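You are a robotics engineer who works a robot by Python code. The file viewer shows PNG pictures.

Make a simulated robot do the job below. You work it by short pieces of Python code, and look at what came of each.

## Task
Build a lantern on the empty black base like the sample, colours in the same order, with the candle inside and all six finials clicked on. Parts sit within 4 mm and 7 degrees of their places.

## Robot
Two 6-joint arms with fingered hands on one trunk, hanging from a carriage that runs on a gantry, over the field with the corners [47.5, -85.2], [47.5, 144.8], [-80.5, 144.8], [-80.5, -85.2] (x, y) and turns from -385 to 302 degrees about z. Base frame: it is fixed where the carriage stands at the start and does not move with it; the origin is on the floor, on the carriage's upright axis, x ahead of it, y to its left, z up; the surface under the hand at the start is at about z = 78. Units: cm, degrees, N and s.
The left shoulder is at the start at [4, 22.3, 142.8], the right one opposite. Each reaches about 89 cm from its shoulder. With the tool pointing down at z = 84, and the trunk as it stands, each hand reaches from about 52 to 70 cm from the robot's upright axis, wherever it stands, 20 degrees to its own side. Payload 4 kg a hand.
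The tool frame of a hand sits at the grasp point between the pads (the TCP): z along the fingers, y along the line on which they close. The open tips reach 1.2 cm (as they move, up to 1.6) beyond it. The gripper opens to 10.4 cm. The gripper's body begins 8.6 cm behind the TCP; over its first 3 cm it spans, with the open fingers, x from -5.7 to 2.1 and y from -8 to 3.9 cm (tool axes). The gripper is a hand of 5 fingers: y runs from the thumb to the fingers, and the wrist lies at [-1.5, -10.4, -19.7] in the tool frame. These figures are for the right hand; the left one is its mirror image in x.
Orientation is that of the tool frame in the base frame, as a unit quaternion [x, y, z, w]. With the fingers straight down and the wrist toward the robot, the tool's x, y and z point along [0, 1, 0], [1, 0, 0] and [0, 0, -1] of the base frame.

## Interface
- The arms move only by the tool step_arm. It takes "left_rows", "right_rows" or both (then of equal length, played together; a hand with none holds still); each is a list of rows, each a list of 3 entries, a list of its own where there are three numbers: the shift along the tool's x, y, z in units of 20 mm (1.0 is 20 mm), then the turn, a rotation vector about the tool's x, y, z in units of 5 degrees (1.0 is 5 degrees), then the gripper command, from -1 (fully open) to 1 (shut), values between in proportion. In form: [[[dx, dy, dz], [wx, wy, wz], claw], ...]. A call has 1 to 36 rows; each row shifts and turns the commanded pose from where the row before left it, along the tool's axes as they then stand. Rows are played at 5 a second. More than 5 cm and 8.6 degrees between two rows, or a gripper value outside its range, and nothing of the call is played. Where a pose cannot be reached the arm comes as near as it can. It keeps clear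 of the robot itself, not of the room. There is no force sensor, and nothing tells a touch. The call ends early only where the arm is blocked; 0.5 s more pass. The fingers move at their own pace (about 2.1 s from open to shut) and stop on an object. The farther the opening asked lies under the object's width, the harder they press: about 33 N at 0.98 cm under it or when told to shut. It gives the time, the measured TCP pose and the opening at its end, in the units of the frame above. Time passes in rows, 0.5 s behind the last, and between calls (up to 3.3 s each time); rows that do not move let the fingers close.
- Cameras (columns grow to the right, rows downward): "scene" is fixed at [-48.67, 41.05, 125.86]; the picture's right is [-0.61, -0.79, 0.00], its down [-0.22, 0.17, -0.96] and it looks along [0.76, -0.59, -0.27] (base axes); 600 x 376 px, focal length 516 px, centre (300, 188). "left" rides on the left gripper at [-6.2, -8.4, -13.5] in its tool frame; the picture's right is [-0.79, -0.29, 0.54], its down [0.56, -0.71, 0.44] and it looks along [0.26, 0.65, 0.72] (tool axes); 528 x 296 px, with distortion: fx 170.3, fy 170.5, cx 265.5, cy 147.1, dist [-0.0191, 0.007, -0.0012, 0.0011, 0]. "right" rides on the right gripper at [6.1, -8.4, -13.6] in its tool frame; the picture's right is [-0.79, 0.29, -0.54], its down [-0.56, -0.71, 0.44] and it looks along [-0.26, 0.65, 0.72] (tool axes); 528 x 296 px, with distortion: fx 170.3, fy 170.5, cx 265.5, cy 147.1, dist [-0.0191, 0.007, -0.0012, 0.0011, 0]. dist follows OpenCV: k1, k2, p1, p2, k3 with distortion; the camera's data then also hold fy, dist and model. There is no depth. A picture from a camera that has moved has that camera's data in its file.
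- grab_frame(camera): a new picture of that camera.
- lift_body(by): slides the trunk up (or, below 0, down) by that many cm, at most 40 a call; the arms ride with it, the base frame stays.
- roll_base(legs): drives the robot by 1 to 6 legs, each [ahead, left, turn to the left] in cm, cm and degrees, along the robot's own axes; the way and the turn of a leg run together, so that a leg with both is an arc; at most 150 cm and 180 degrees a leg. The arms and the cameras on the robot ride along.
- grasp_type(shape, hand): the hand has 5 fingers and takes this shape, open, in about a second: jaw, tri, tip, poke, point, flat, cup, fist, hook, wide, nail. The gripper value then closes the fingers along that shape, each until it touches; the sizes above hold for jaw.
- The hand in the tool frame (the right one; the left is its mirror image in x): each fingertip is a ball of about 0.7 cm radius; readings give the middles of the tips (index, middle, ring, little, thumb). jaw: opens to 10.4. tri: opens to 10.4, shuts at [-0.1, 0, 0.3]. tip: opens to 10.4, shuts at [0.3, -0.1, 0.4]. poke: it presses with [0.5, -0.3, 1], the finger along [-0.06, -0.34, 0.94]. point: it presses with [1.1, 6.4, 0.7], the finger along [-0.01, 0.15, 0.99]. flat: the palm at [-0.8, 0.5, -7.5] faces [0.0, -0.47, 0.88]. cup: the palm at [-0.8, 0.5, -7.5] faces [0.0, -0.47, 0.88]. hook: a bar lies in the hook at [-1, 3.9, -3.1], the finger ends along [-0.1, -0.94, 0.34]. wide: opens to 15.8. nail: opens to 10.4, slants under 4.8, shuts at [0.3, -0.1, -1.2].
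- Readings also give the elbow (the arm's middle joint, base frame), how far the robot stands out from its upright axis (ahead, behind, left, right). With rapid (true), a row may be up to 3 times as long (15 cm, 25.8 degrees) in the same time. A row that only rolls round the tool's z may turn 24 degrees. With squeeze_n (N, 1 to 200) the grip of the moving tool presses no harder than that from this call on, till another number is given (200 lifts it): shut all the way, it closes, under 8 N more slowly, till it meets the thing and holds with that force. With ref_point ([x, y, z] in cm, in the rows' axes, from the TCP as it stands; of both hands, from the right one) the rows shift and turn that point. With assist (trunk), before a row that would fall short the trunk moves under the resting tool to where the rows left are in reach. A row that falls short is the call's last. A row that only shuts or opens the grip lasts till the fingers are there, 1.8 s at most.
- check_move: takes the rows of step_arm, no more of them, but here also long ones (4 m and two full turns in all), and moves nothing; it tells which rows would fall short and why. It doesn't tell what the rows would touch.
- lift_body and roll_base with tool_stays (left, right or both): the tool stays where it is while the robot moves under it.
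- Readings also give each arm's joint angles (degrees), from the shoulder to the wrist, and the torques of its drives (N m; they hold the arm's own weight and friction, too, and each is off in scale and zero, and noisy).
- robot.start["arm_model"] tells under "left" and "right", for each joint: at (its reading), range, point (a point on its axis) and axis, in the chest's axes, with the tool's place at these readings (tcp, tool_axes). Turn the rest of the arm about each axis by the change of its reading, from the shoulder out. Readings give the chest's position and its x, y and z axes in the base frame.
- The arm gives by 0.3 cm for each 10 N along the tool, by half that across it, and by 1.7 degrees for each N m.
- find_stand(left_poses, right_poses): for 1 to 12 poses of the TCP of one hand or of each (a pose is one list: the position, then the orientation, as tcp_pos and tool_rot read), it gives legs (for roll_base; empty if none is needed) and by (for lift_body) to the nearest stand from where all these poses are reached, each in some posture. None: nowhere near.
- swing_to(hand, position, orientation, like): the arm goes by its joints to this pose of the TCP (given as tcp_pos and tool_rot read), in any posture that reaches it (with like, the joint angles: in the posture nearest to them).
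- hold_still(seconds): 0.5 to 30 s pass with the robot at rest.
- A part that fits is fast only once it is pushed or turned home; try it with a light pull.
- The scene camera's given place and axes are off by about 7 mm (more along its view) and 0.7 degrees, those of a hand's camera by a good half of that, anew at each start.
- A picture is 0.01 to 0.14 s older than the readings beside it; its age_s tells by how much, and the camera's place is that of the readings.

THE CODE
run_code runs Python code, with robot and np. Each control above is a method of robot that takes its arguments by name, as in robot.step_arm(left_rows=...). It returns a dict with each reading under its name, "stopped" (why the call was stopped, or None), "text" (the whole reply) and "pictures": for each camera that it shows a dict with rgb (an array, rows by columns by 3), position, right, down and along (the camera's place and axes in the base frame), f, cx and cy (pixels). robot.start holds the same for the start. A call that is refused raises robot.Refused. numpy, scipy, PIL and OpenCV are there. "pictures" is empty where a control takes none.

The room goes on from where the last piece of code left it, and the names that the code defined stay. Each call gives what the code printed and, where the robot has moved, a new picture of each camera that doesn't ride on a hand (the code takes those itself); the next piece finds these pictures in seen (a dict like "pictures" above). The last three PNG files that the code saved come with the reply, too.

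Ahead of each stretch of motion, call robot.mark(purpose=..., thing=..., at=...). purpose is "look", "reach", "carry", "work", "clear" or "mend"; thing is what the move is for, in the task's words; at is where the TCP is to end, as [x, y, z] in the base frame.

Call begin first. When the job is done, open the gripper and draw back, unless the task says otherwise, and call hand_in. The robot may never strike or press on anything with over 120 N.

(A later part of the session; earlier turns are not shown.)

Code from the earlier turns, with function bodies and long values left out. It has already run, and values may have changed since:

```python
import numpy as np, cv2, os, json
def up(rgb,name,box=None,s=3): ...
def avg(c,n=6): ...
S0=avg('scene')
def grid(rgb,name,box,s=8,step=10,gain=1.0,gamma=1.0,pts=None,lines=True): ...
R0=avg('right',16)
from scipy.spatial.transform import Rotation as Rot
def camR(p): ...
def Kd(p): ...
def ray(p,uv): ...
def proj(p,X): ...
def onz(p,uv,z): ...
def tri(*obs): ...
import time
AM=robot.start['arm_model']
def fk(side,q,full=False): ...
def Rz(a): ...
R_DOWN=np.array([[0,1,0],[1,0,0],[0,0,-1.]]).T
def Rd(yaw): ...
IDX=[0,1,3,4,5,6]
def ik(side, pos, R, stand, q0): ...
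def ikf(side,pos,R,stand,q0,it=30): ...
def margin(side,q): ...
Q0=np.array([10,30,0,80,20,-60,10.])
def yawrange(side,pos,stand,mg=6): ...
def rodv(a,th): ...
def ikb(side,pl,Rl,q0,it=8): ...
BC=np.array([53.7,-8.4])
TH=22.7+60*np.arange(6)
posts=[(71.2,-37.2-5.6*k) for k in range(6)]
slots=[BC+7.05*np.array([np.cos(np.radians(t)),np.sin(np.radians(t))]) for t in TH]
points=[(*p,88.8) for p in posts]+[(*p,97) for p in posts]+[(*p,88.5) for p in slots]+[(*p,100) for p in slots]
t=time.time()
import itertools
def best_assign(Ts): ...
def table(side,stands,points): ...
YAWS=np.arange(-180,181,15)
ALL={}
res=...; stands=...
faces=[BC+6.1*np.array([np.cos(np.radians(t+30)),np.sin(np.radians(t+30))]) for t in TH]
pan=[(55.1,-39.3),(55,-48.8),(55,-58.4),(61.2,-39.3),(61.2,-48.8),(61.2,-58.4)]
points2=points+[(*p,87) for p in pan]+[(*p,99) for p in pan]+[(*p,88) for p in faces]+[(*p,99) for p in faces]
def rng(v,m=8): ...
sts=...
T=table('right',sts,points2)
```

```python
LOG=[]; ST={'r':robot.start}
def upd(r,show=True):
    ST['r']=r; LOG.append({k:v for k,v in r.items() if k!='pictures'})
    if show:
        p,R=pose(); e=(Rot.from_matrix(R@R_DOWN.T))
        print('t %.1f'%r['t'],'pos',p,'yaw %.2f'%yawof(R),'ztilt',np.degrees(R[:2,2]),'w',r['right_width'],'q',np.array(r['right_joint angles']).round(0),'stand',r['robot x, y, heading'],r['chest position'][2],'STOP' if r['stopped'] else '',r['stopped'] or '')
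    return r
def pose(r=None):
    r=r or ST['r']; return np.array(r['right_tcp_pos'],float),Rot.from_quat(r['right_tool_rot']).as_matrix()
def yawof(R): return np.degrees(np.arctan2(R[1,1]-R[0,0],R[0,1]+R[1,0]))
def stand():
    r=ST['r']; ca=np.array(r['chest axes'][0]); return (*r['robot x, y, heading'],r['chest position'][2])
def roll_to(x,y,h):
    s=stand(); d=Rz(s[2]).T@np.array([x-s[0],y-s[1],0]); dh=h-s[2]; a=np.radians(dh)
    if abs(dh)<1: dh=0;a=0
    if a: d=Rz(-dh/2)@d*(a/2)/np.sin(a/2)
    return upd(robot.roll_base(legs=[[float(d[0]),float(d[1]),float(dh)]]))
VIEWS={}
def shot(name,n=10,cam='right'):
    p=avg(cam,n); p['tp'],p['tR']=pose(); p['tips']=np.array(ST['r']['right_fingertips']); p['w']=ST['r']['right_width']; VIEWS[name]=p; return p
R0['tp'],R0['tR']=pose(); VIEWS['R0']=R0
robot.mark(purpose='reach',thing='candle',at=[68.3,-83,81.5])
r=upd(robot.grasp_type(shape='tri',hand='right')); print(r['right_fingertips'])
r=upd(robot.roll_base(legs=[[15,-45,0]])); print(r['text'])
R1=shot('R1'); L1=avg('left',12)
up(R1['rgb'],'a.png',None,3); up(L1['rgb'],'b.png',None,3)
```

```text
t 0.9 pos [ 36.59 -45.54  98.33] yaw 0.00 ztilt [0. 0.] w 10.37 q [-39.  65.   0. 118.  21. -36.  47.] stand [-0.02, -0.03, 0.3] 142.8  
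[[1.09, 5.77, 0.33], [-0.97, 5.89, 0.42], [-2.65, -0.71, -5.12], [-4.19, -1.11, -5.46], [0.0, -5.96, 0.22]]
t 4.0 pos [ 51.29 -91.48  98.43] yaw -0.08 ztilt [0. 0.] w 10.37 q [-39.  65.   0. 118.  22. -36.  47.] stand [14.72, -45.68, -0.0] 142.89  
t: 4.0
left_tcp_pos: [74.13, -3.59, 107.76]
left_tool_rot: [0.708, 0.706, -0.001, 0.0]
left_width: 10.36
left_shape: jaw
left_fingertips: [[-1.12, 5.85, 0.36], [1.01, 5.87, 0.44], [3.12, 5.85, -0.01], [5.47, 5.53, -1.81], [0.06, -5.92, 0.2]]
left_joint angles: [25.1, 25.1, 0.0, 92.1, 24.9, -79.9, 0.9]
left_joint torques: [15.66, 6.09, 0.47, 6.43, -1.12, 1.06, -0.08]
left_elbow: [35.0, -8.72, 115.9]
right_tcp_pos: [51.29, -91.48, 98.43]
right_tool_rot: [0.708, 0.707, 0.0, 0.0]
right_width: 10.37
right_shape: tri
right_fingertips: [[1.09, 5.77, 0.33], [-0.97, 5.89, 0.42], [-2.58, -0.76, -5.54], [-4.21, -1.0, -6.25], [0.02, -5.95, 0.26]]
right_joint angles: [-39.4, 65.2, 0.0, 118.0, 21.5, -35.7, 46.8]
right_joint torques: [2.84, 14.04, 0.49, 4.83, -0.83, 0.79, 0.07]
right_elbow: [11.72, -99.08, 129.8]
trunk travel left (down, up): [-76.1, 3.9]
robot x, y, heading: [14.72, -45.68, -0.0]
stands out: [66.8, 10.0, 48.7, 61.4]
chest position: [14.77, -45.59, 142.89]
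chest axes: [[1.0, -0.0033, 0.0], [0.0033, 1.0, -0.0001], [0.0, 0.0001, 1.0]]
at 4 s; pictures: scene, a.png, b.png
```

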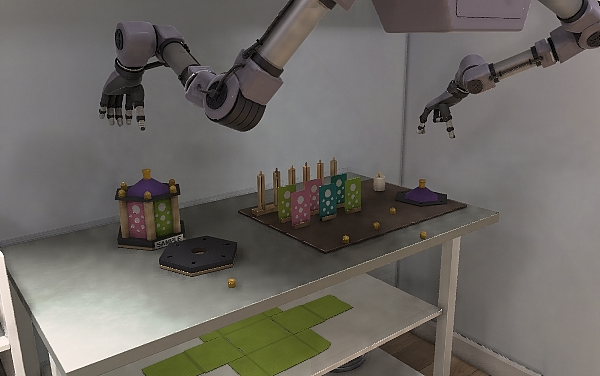

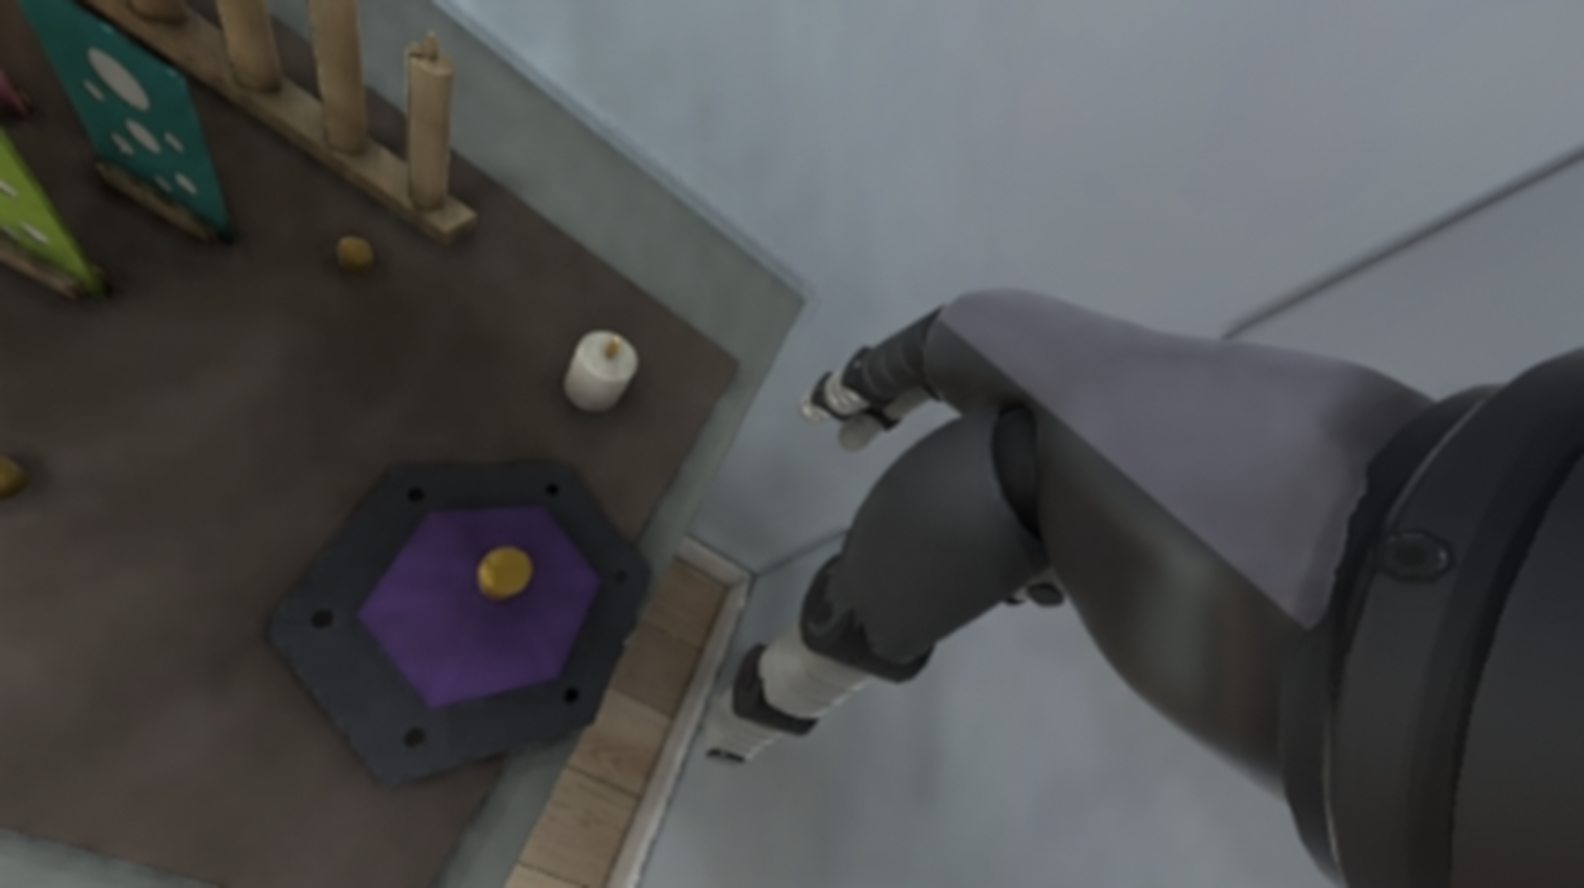

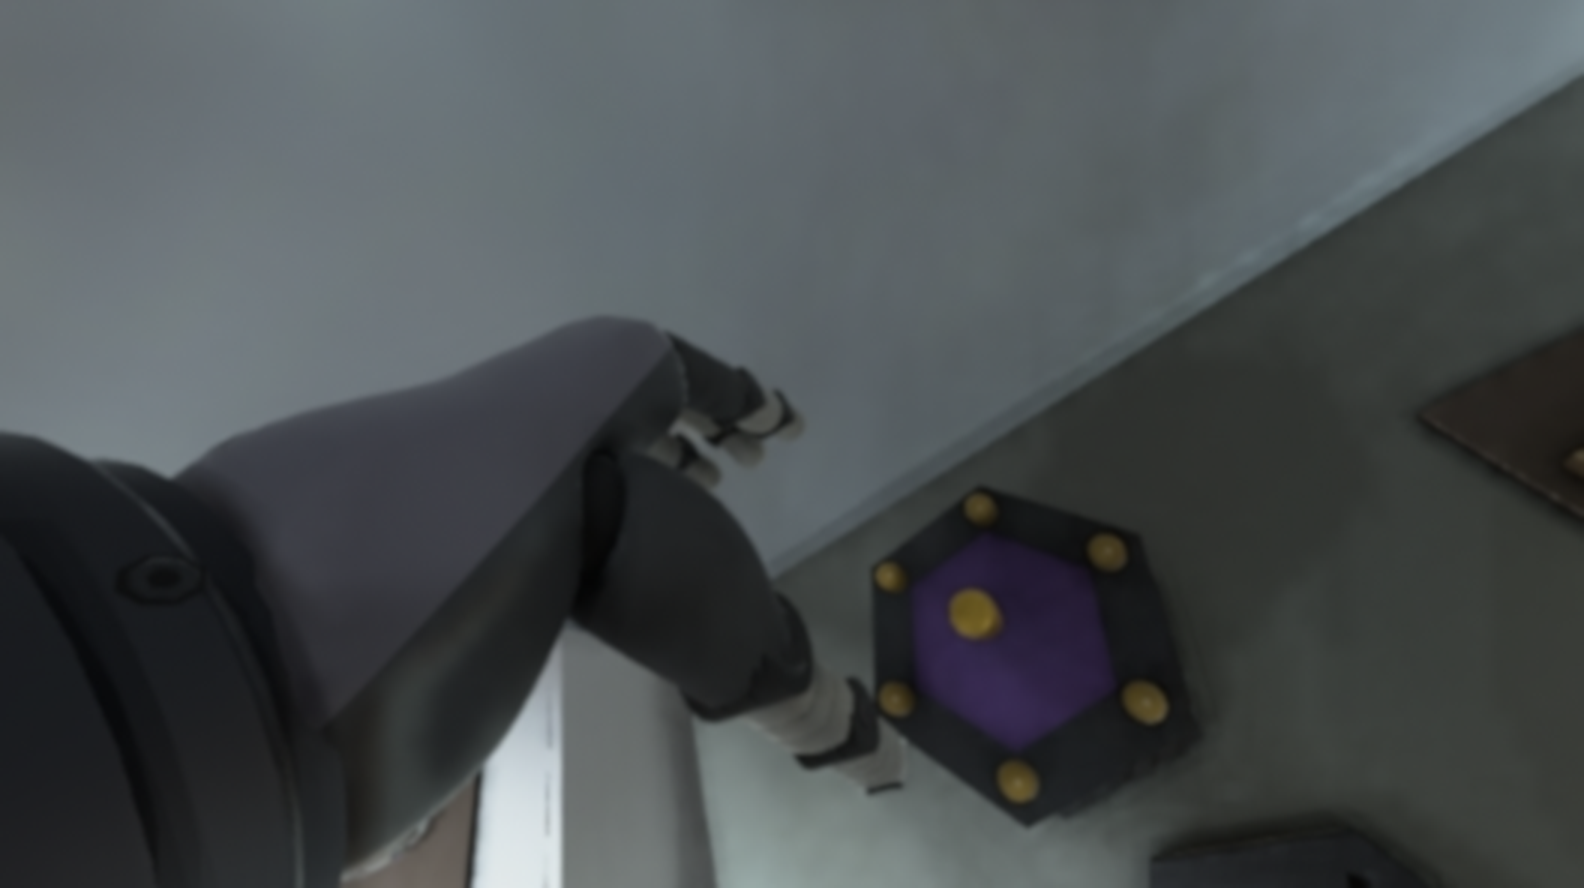

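```python
grid(R1['rgb'],'a.png',(0,0,230,150),7,gain=1.3,gamma=0.8)
grid(R1['rgb'],'b.png',(80,140,260,270),9,gain=1.5,gamma=0.7)
print('floor corner',onz(R1,(243,195),0), 'table corner',onz(R1,(267.5,99),78), onz(R1,(145,0),78))
print('L sample knob',tri((L1,(324.5,204.5)),(S0,(146.1,169.6))))
for uv in [(326.7,169.5),(368.7,184),(381.5,233.7),(339,260),(298.5,232.5),(296,192)]:
    X=onz(L1,uv,90.8);print(X)
```

```text
floor corner [  93.11 -123.72    0.  ] table corner [ 91.94 -91.91  78.  ] [ 92.29 -48.44  78.  ]
L sample knob (array([73.52, -5.22, 95.21]), [array([-1.3,  0. ]), array([0.8, 0.1])])
[79.94 -8.2  90.8 ]
[ 74.23 -12.36  90.8 ]
[67.78 -9.57 90.8 ]
[67.01 -2.56 90.8 ]
[72.71  1.63 90.8 ]
[79.24 -1.04 90.8 ]
at 4 s; pictures: a.png, b.png
```

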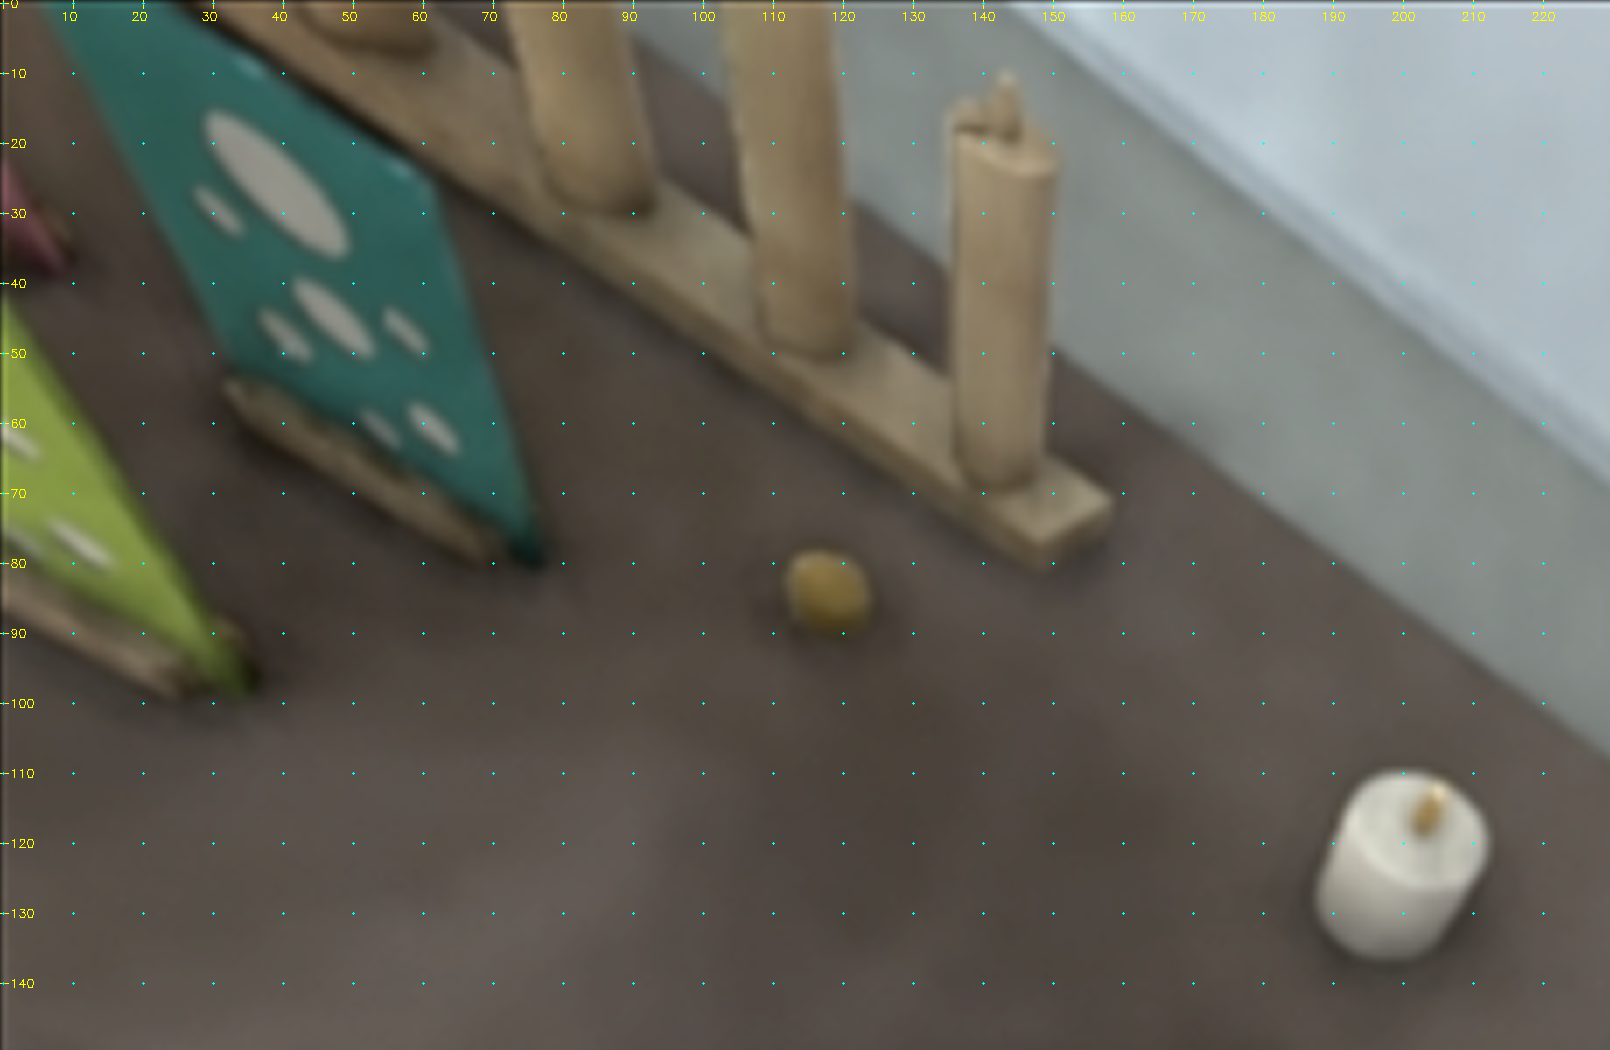

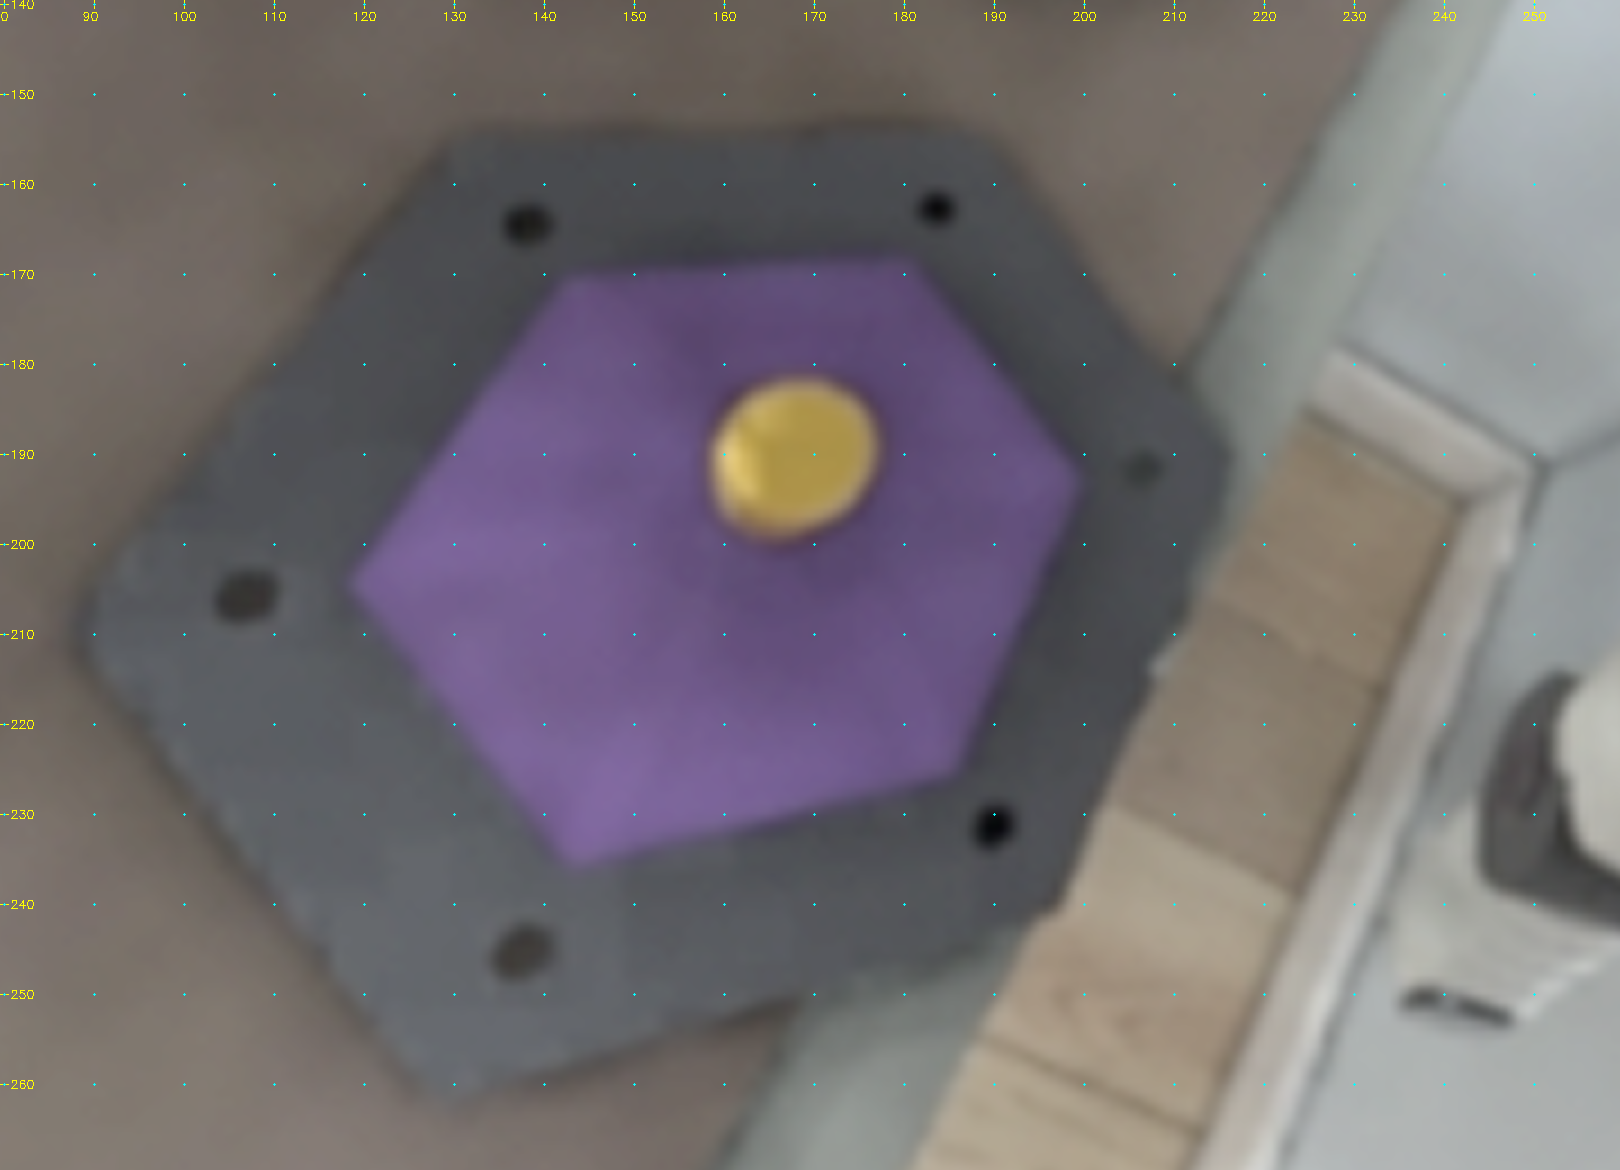

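```python
from scipy.spatial.transform import Slerp
from scipy.ndimage import gaussian_filter1d
def G(w): return float(np.clip(1-2*w/10.4,-1,1))
GR={'g':-1.0}
def plan(wps,vmax=4.0,wmax=7.5,acc=1.3,blend=2.0,start=None):
    """wps: list of (pos,R,grip or None[,vmax]); smooth rows from the measured pose"""
    p0,R0_=start or pose()
    Ps=[p0]+[np.array(w[0],float) for w in wps]; Rs=[R0_]+[w[1] for w in wps]
    gs=[GR['g']]
    for w in wps: gs.append(gs[-1] if len(w)<3 or w[2] is None else w[2])
    vs=[w[3] if len(w)>3 else vmax for w in wps]
    rv=[Rot.from_matrix(Rs[i].T@Rs[i+1]).as_rotvec() for i in range(len(wps))]
    L=np.array([max(np.linalg.norm(Ps[i+1]-Ps[i]),np.degrees(np.linalg.norm(rv[i]))*vmax/wmax,1e-3) for i in range(len(wps))])
    S=np.r_[0,np.cumsum(L)]; n=1500; s=np.linspace(0,S[-1],n); ds=s[1]
    seg=np.clip(np.searchsorted(S,s,side='right')-1,0,len(wps)-1); u=(s-S[seg])/L[seg]
    P_=np.array([np.interp(s,S,np.array(Ps)[:,i]) for i in range(3)]).T
    g_=np.interp(s,S,gs)
    Q=(Rot.from_matrix(np.array(Rs)[seg])*Rot.from_rotvec(np.array(rv)[seg]*u[:,None])).as_quat()
    for i in range(1,n):
        if Q[i]@Q[i-1]<0: Q[i]*=-1
    if len(wps)>1 and blend>0:
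        sg=min(blend/2/ds,n/8); k=int(4*sg)+1
        def sm(A):
            B=np.r_[2*A[0]-A[k:0:-1],A,2*A[-1]-A[-2:-k-2:-1]]
            return gaussian_filter1d(B,sg,axis=0)[k:-k]
        P_=sm(P_);Q=sm(Q)
    v=np.array(vs)[seg].astype(float); v[0]=v[-1]=0.02
    for i in range(1,n): v[i]=min(v[i],np.sqrt(v[i-1]**2+2*acc*ds))
    for i in range(n-2,-1,-1): v[i]=min(v[i],np.sqrt(v[i+1]**2+2*acc*0.7*ds))
    T=np.r_[0,np.cumsum(2*ds/(v[1:]+v[:-1]))]; N=max(1,int(np.ceil(T[-1])))
    si=np.interp(np.linspace(0,T[-1],N+1),T,s)
    Pk=np.array([np.interp(si,s,P_[:,i]) for i in range(3)]).T
    Rk=Rot.from_quat(np.array([np.interp(si,s,Q[:,i]) for i in range(4)]).T).as_matrix()
    gk=np.interp(si,s,g_)
    rows=[]
    for i in range(N):
        d=Rk[i].T@(Pk[i+1]-Pk[i])/2; w=np.degrees(Rot.from_matrix(Rk[i].T@Rk[i+1]).as_rotvec())/5
        rows.append([d.tolist(),w.tolist(),float(gk[i+1])])
    return rows,Pk,Rk
def play(rows,**kw):
    assert len(rows)<=36,len(rows)
    r=robot.step_arm(right_rows=rows,**kw); GR['g']=rows[-1][2]; return upd(r)
def go(wps,sq=None,pre=[],post=[],**kw):
    rows,_,_=plan(wps,**kw)
    r=play(pre+rows+post,**({'squeeze_n':sq} if sq else {}))
    p,R=pose(); print('   rows',len(rows),'err',p-np.array(wps[-1][0]),np.degrees(Rot.from_matrix(R@wps[-1][1].T).as_rotvec()))
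    return r
def Z(g): return [[0,0,0],[0,0,0],g]
X,e=tri((R1,(202.3,118.3)),(S0,(379.2,176.3)));print('candle top',X,e)
print(onz(R1,(202.3,118.3),X[2]),onz(R1,(197.5,128),78.4))
print('fin6',onz(R1,(117.8,84.2),79.2))
hs=onz(R1,np.array([(138.1,164.5),(183.6,162.7),(206.6,191.6),(189.9,231.3),(137.6,245.4),(106.9,205.8)]),78.8);c=hs.mean(0);print(c,np.linalg.norm(hs-c,axis=1),np.degrees(np.arctan2(*(hs-c)[:,1::-1].T)))
rows,Pk,Rk=plan([((66,-82.5,93),Rd(0),G(7)),((67,-82,88),Rd(0),G(7))])
print(Pk); print(robot.check_move(right_rows=rows)['text'])
print(ikf('right',(67,-82,81.5),Rd(0),stand(),Q0))
```

```text
candle top [ 65.88 -80.87  82.9 ] [array([ 0.2, -1.5]), array([0.7, 0.6])]
[ 65.52 -81.03  82.9 ] [ 66.01 -80.93  78.4 ]
fin6 [ 63.75 -65.09  79.2 ]
[ 50.23 -84.08  78.8 ] [7.08 7.08 7.13 7.07 7.12 7.1 ] [  67.55    7.61  -52.19 -112.68 -172.18  127.43]
[[ 51.29 -91.48  98.43]
 [ 51.78 -91.18  98.25]
 [ 53.23 -90.3   97.71]
 [ 55.63 -88.83  96.83]
 [ 58.7  -86.96  95.69]
 [ 61.79 -85.07  94.55]
 [ 64.75 -83.27  93.44]
 [ 66.24 -82.38  91.63]
 [ 66.67 -82.16  89.64]
 [ 66.92 -82.04  88.42]
 [ 67.   -82.    88.  ]]
every row is in reach
right fingertips at the last pose, as now bent (base frame): [[72.7, -80.9, 87.7], [72.8, -83.0, 87.6], [66.2, -84.6, 93.5], [65.9, -86.2, 94.2], [60.9, -82.0, 87.8]]
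(array([  9.57,  11.16,   0.  ,  69.63,  14.66, -42.7 ,  -5.7 ]), np.float64(0.002434905299694144), array([[ 18.72, -60.91, 142.89],
       [ 18.72, -67.98, 142.89],
       [ 27.32, -74.64, 110.11],
       [ 36.43, -75.86, 105.4 ],
       [ 56.55, -83.49, 101.22],
       [ 59.86, -83.49,  96.83]]))
at 4 s; pictures: scene
```

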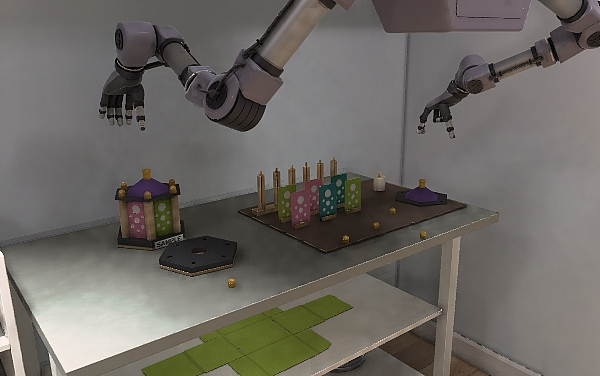

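```python
robot.mark(purpose='reach',thing='candle',at=[65.8,-81,81.6])
go([((64.5,-82,93),Rd(28),G(7)),((65.8,-81,87.5),Rd(30),G(7))],blend=3)
R2=shot('R2'); print(R2['tips'])
up(R2['rgb'],'a.png',None,3)
grid(R2['rgb'],'b.png',(170,130,330,260),9,gain=1.2,gamma=0.8)
```

```text
t 6.4 pos [ 65.73 -81.08  87.47] yaw 29.74 ztilt [-0.26  0.02] w 7.14 q [  9.  19.   0.  83.  40. -62. -37.] stand [14.74, -45.73, -0.0] 142.89  
   rows 10 err [-0.07 -0.08 -0.03] [ 0.02  0.26 -0.26]
[[ 0.89  4.26  0.4 ]
 [-0.96  4.19  0.39]
 [-2.58 -0.76 -5.54]
 [-4.21 -1.   -6.25]
 [-0.03 -4.38  0.32]]
at 6 s; pictures: scene, a.png, b.png
```

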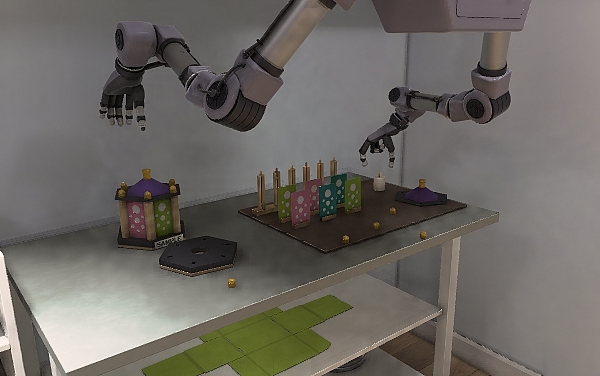

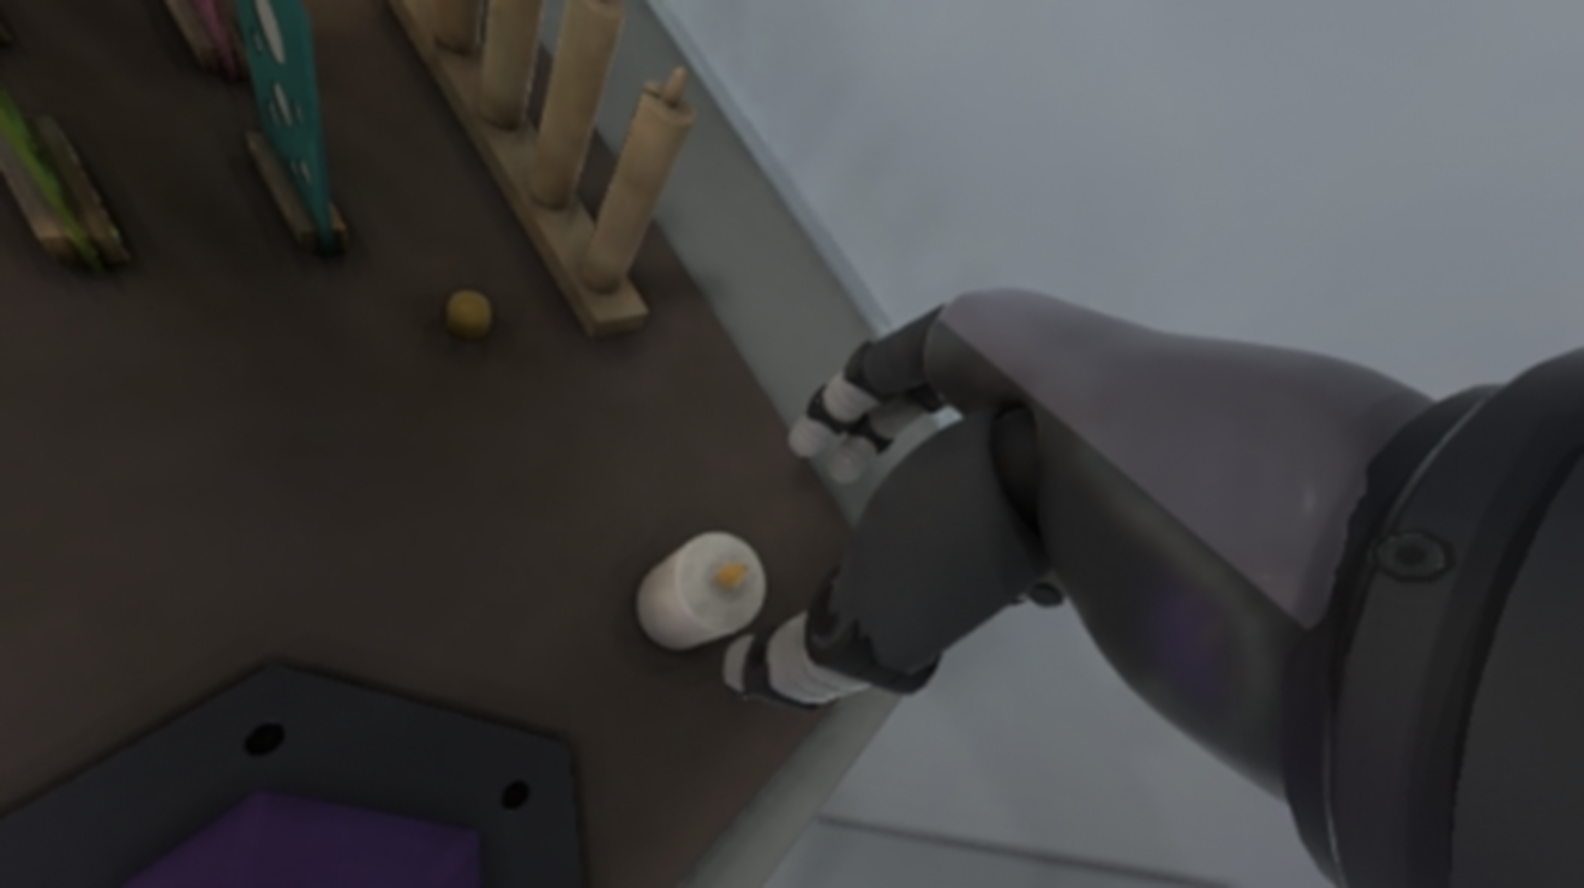

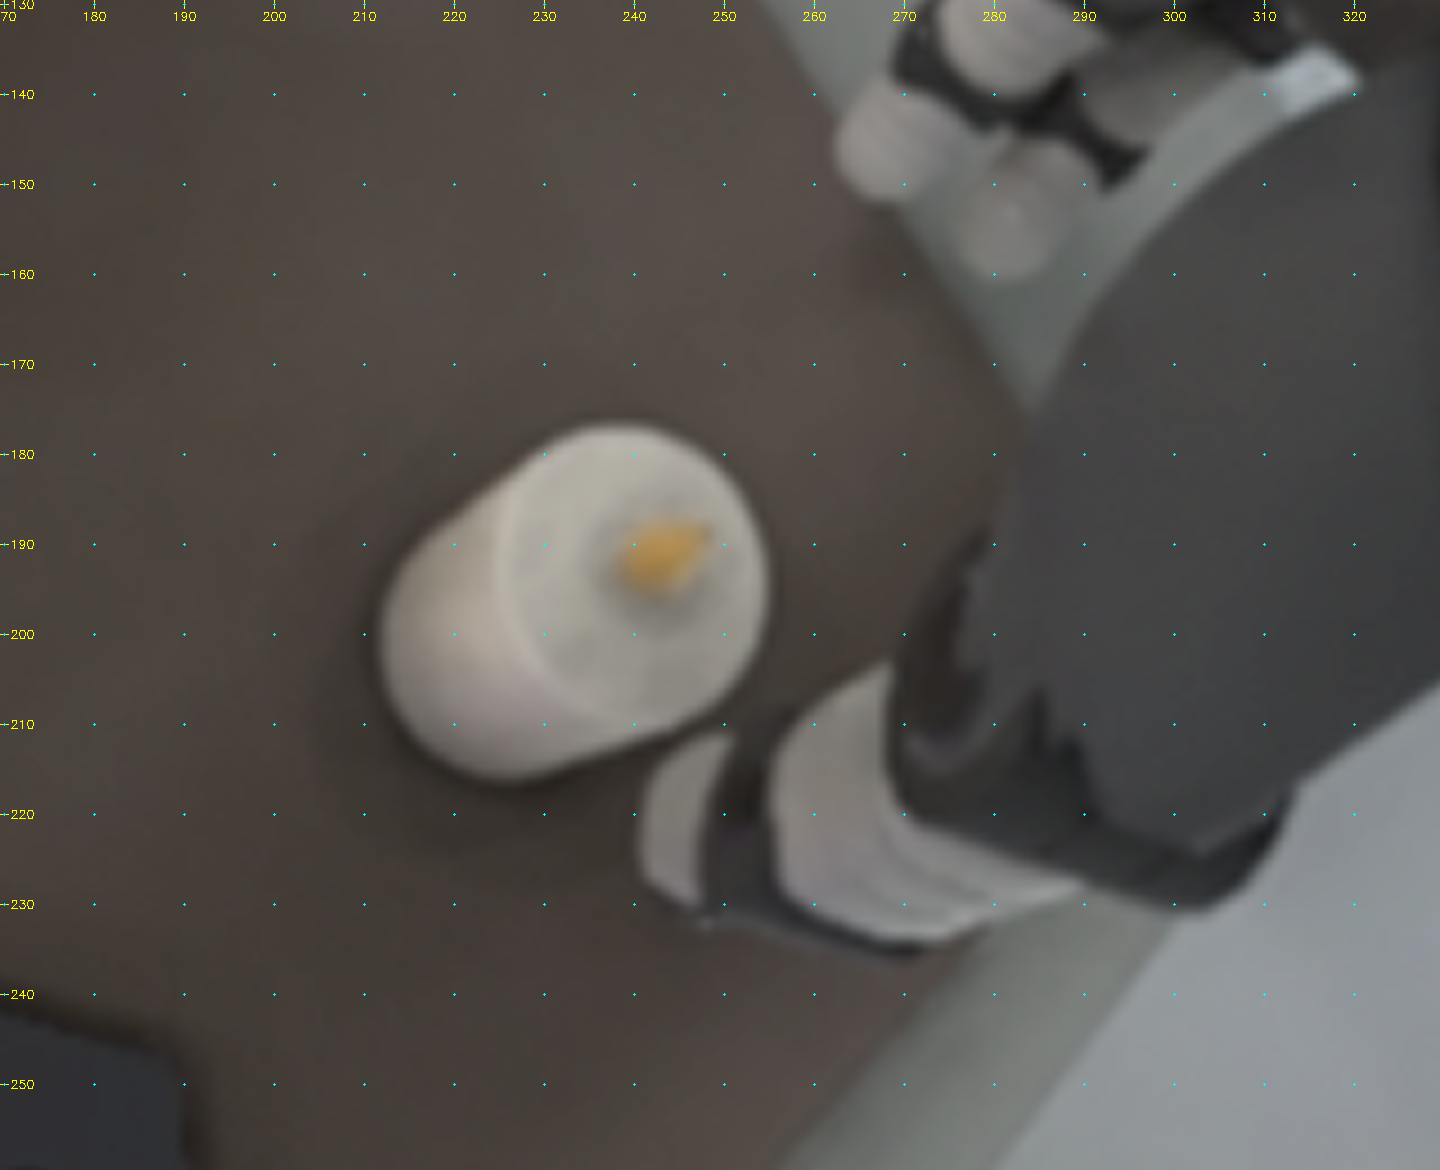

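```python
tipsW=R2['tips']@R2['tR'].T+R2['tp']; print('tips proj',proj(R2,tipsW))
for v in (R0,R1,R2):
    print(v['tR'].T@(v['position']-v['tp']), (v['tR'].T@camR(v)).round(4).tolist())
print(tri((R1,(202.3,118.3)),(R2,(239.7,193.7))))
print(onz(R2,(239.7,193.7),82.9),onz(R2,(225.2,201.5),78.4))
grid(R2['rgb'],'a.png',(0,0,250,125),6.5,gain=1.5,gamma=0.75)
grid(R2['rgb'],'b.png',(50,210,210,296),9,gain=2.5,gamma=0.75)
grid(R2['rgb'],'c.png',(225,105,330,240),9,gain=1.3,gamma=0.8,pts=proj(R2,tipsW))
```

```text
tips proj [[268.16 147.5 ]
 [280.5  156.75]
 [329.32 185.97]
 [352.09 197.02]
 [248.29 227.16]]
[  6.01  -8.41 -13.55] [[-0.7885, -0.5585, -0.2574], [0.2888, -0.7059, 0.6468], [-0.543, 0.4357, 0.7179]]
[  6.02  -8.45 -13.53] [[-0.7889, -0.5573, -0.2588], [0.2868, -0.7064, 0.647], [-0.5434, 0.4362, 0.7172]]
[  6.12  -8.37 -13.4 ] [[-0.7892, -0.5584, -0.2557], [0.2893, -0.7053, 0.6472], [-0.5417, 0.4368, 0.7182]]
(array([ 65.15, -80.96,  83.18]), [array([-0.9,  0.1]), array([1.5, 0.3])])
[ 65.16 -80.84  82.9 ] [ 65.15 -80.82  78.4 ]
at 6 s; pictures: a.png, b.png, c.png
```

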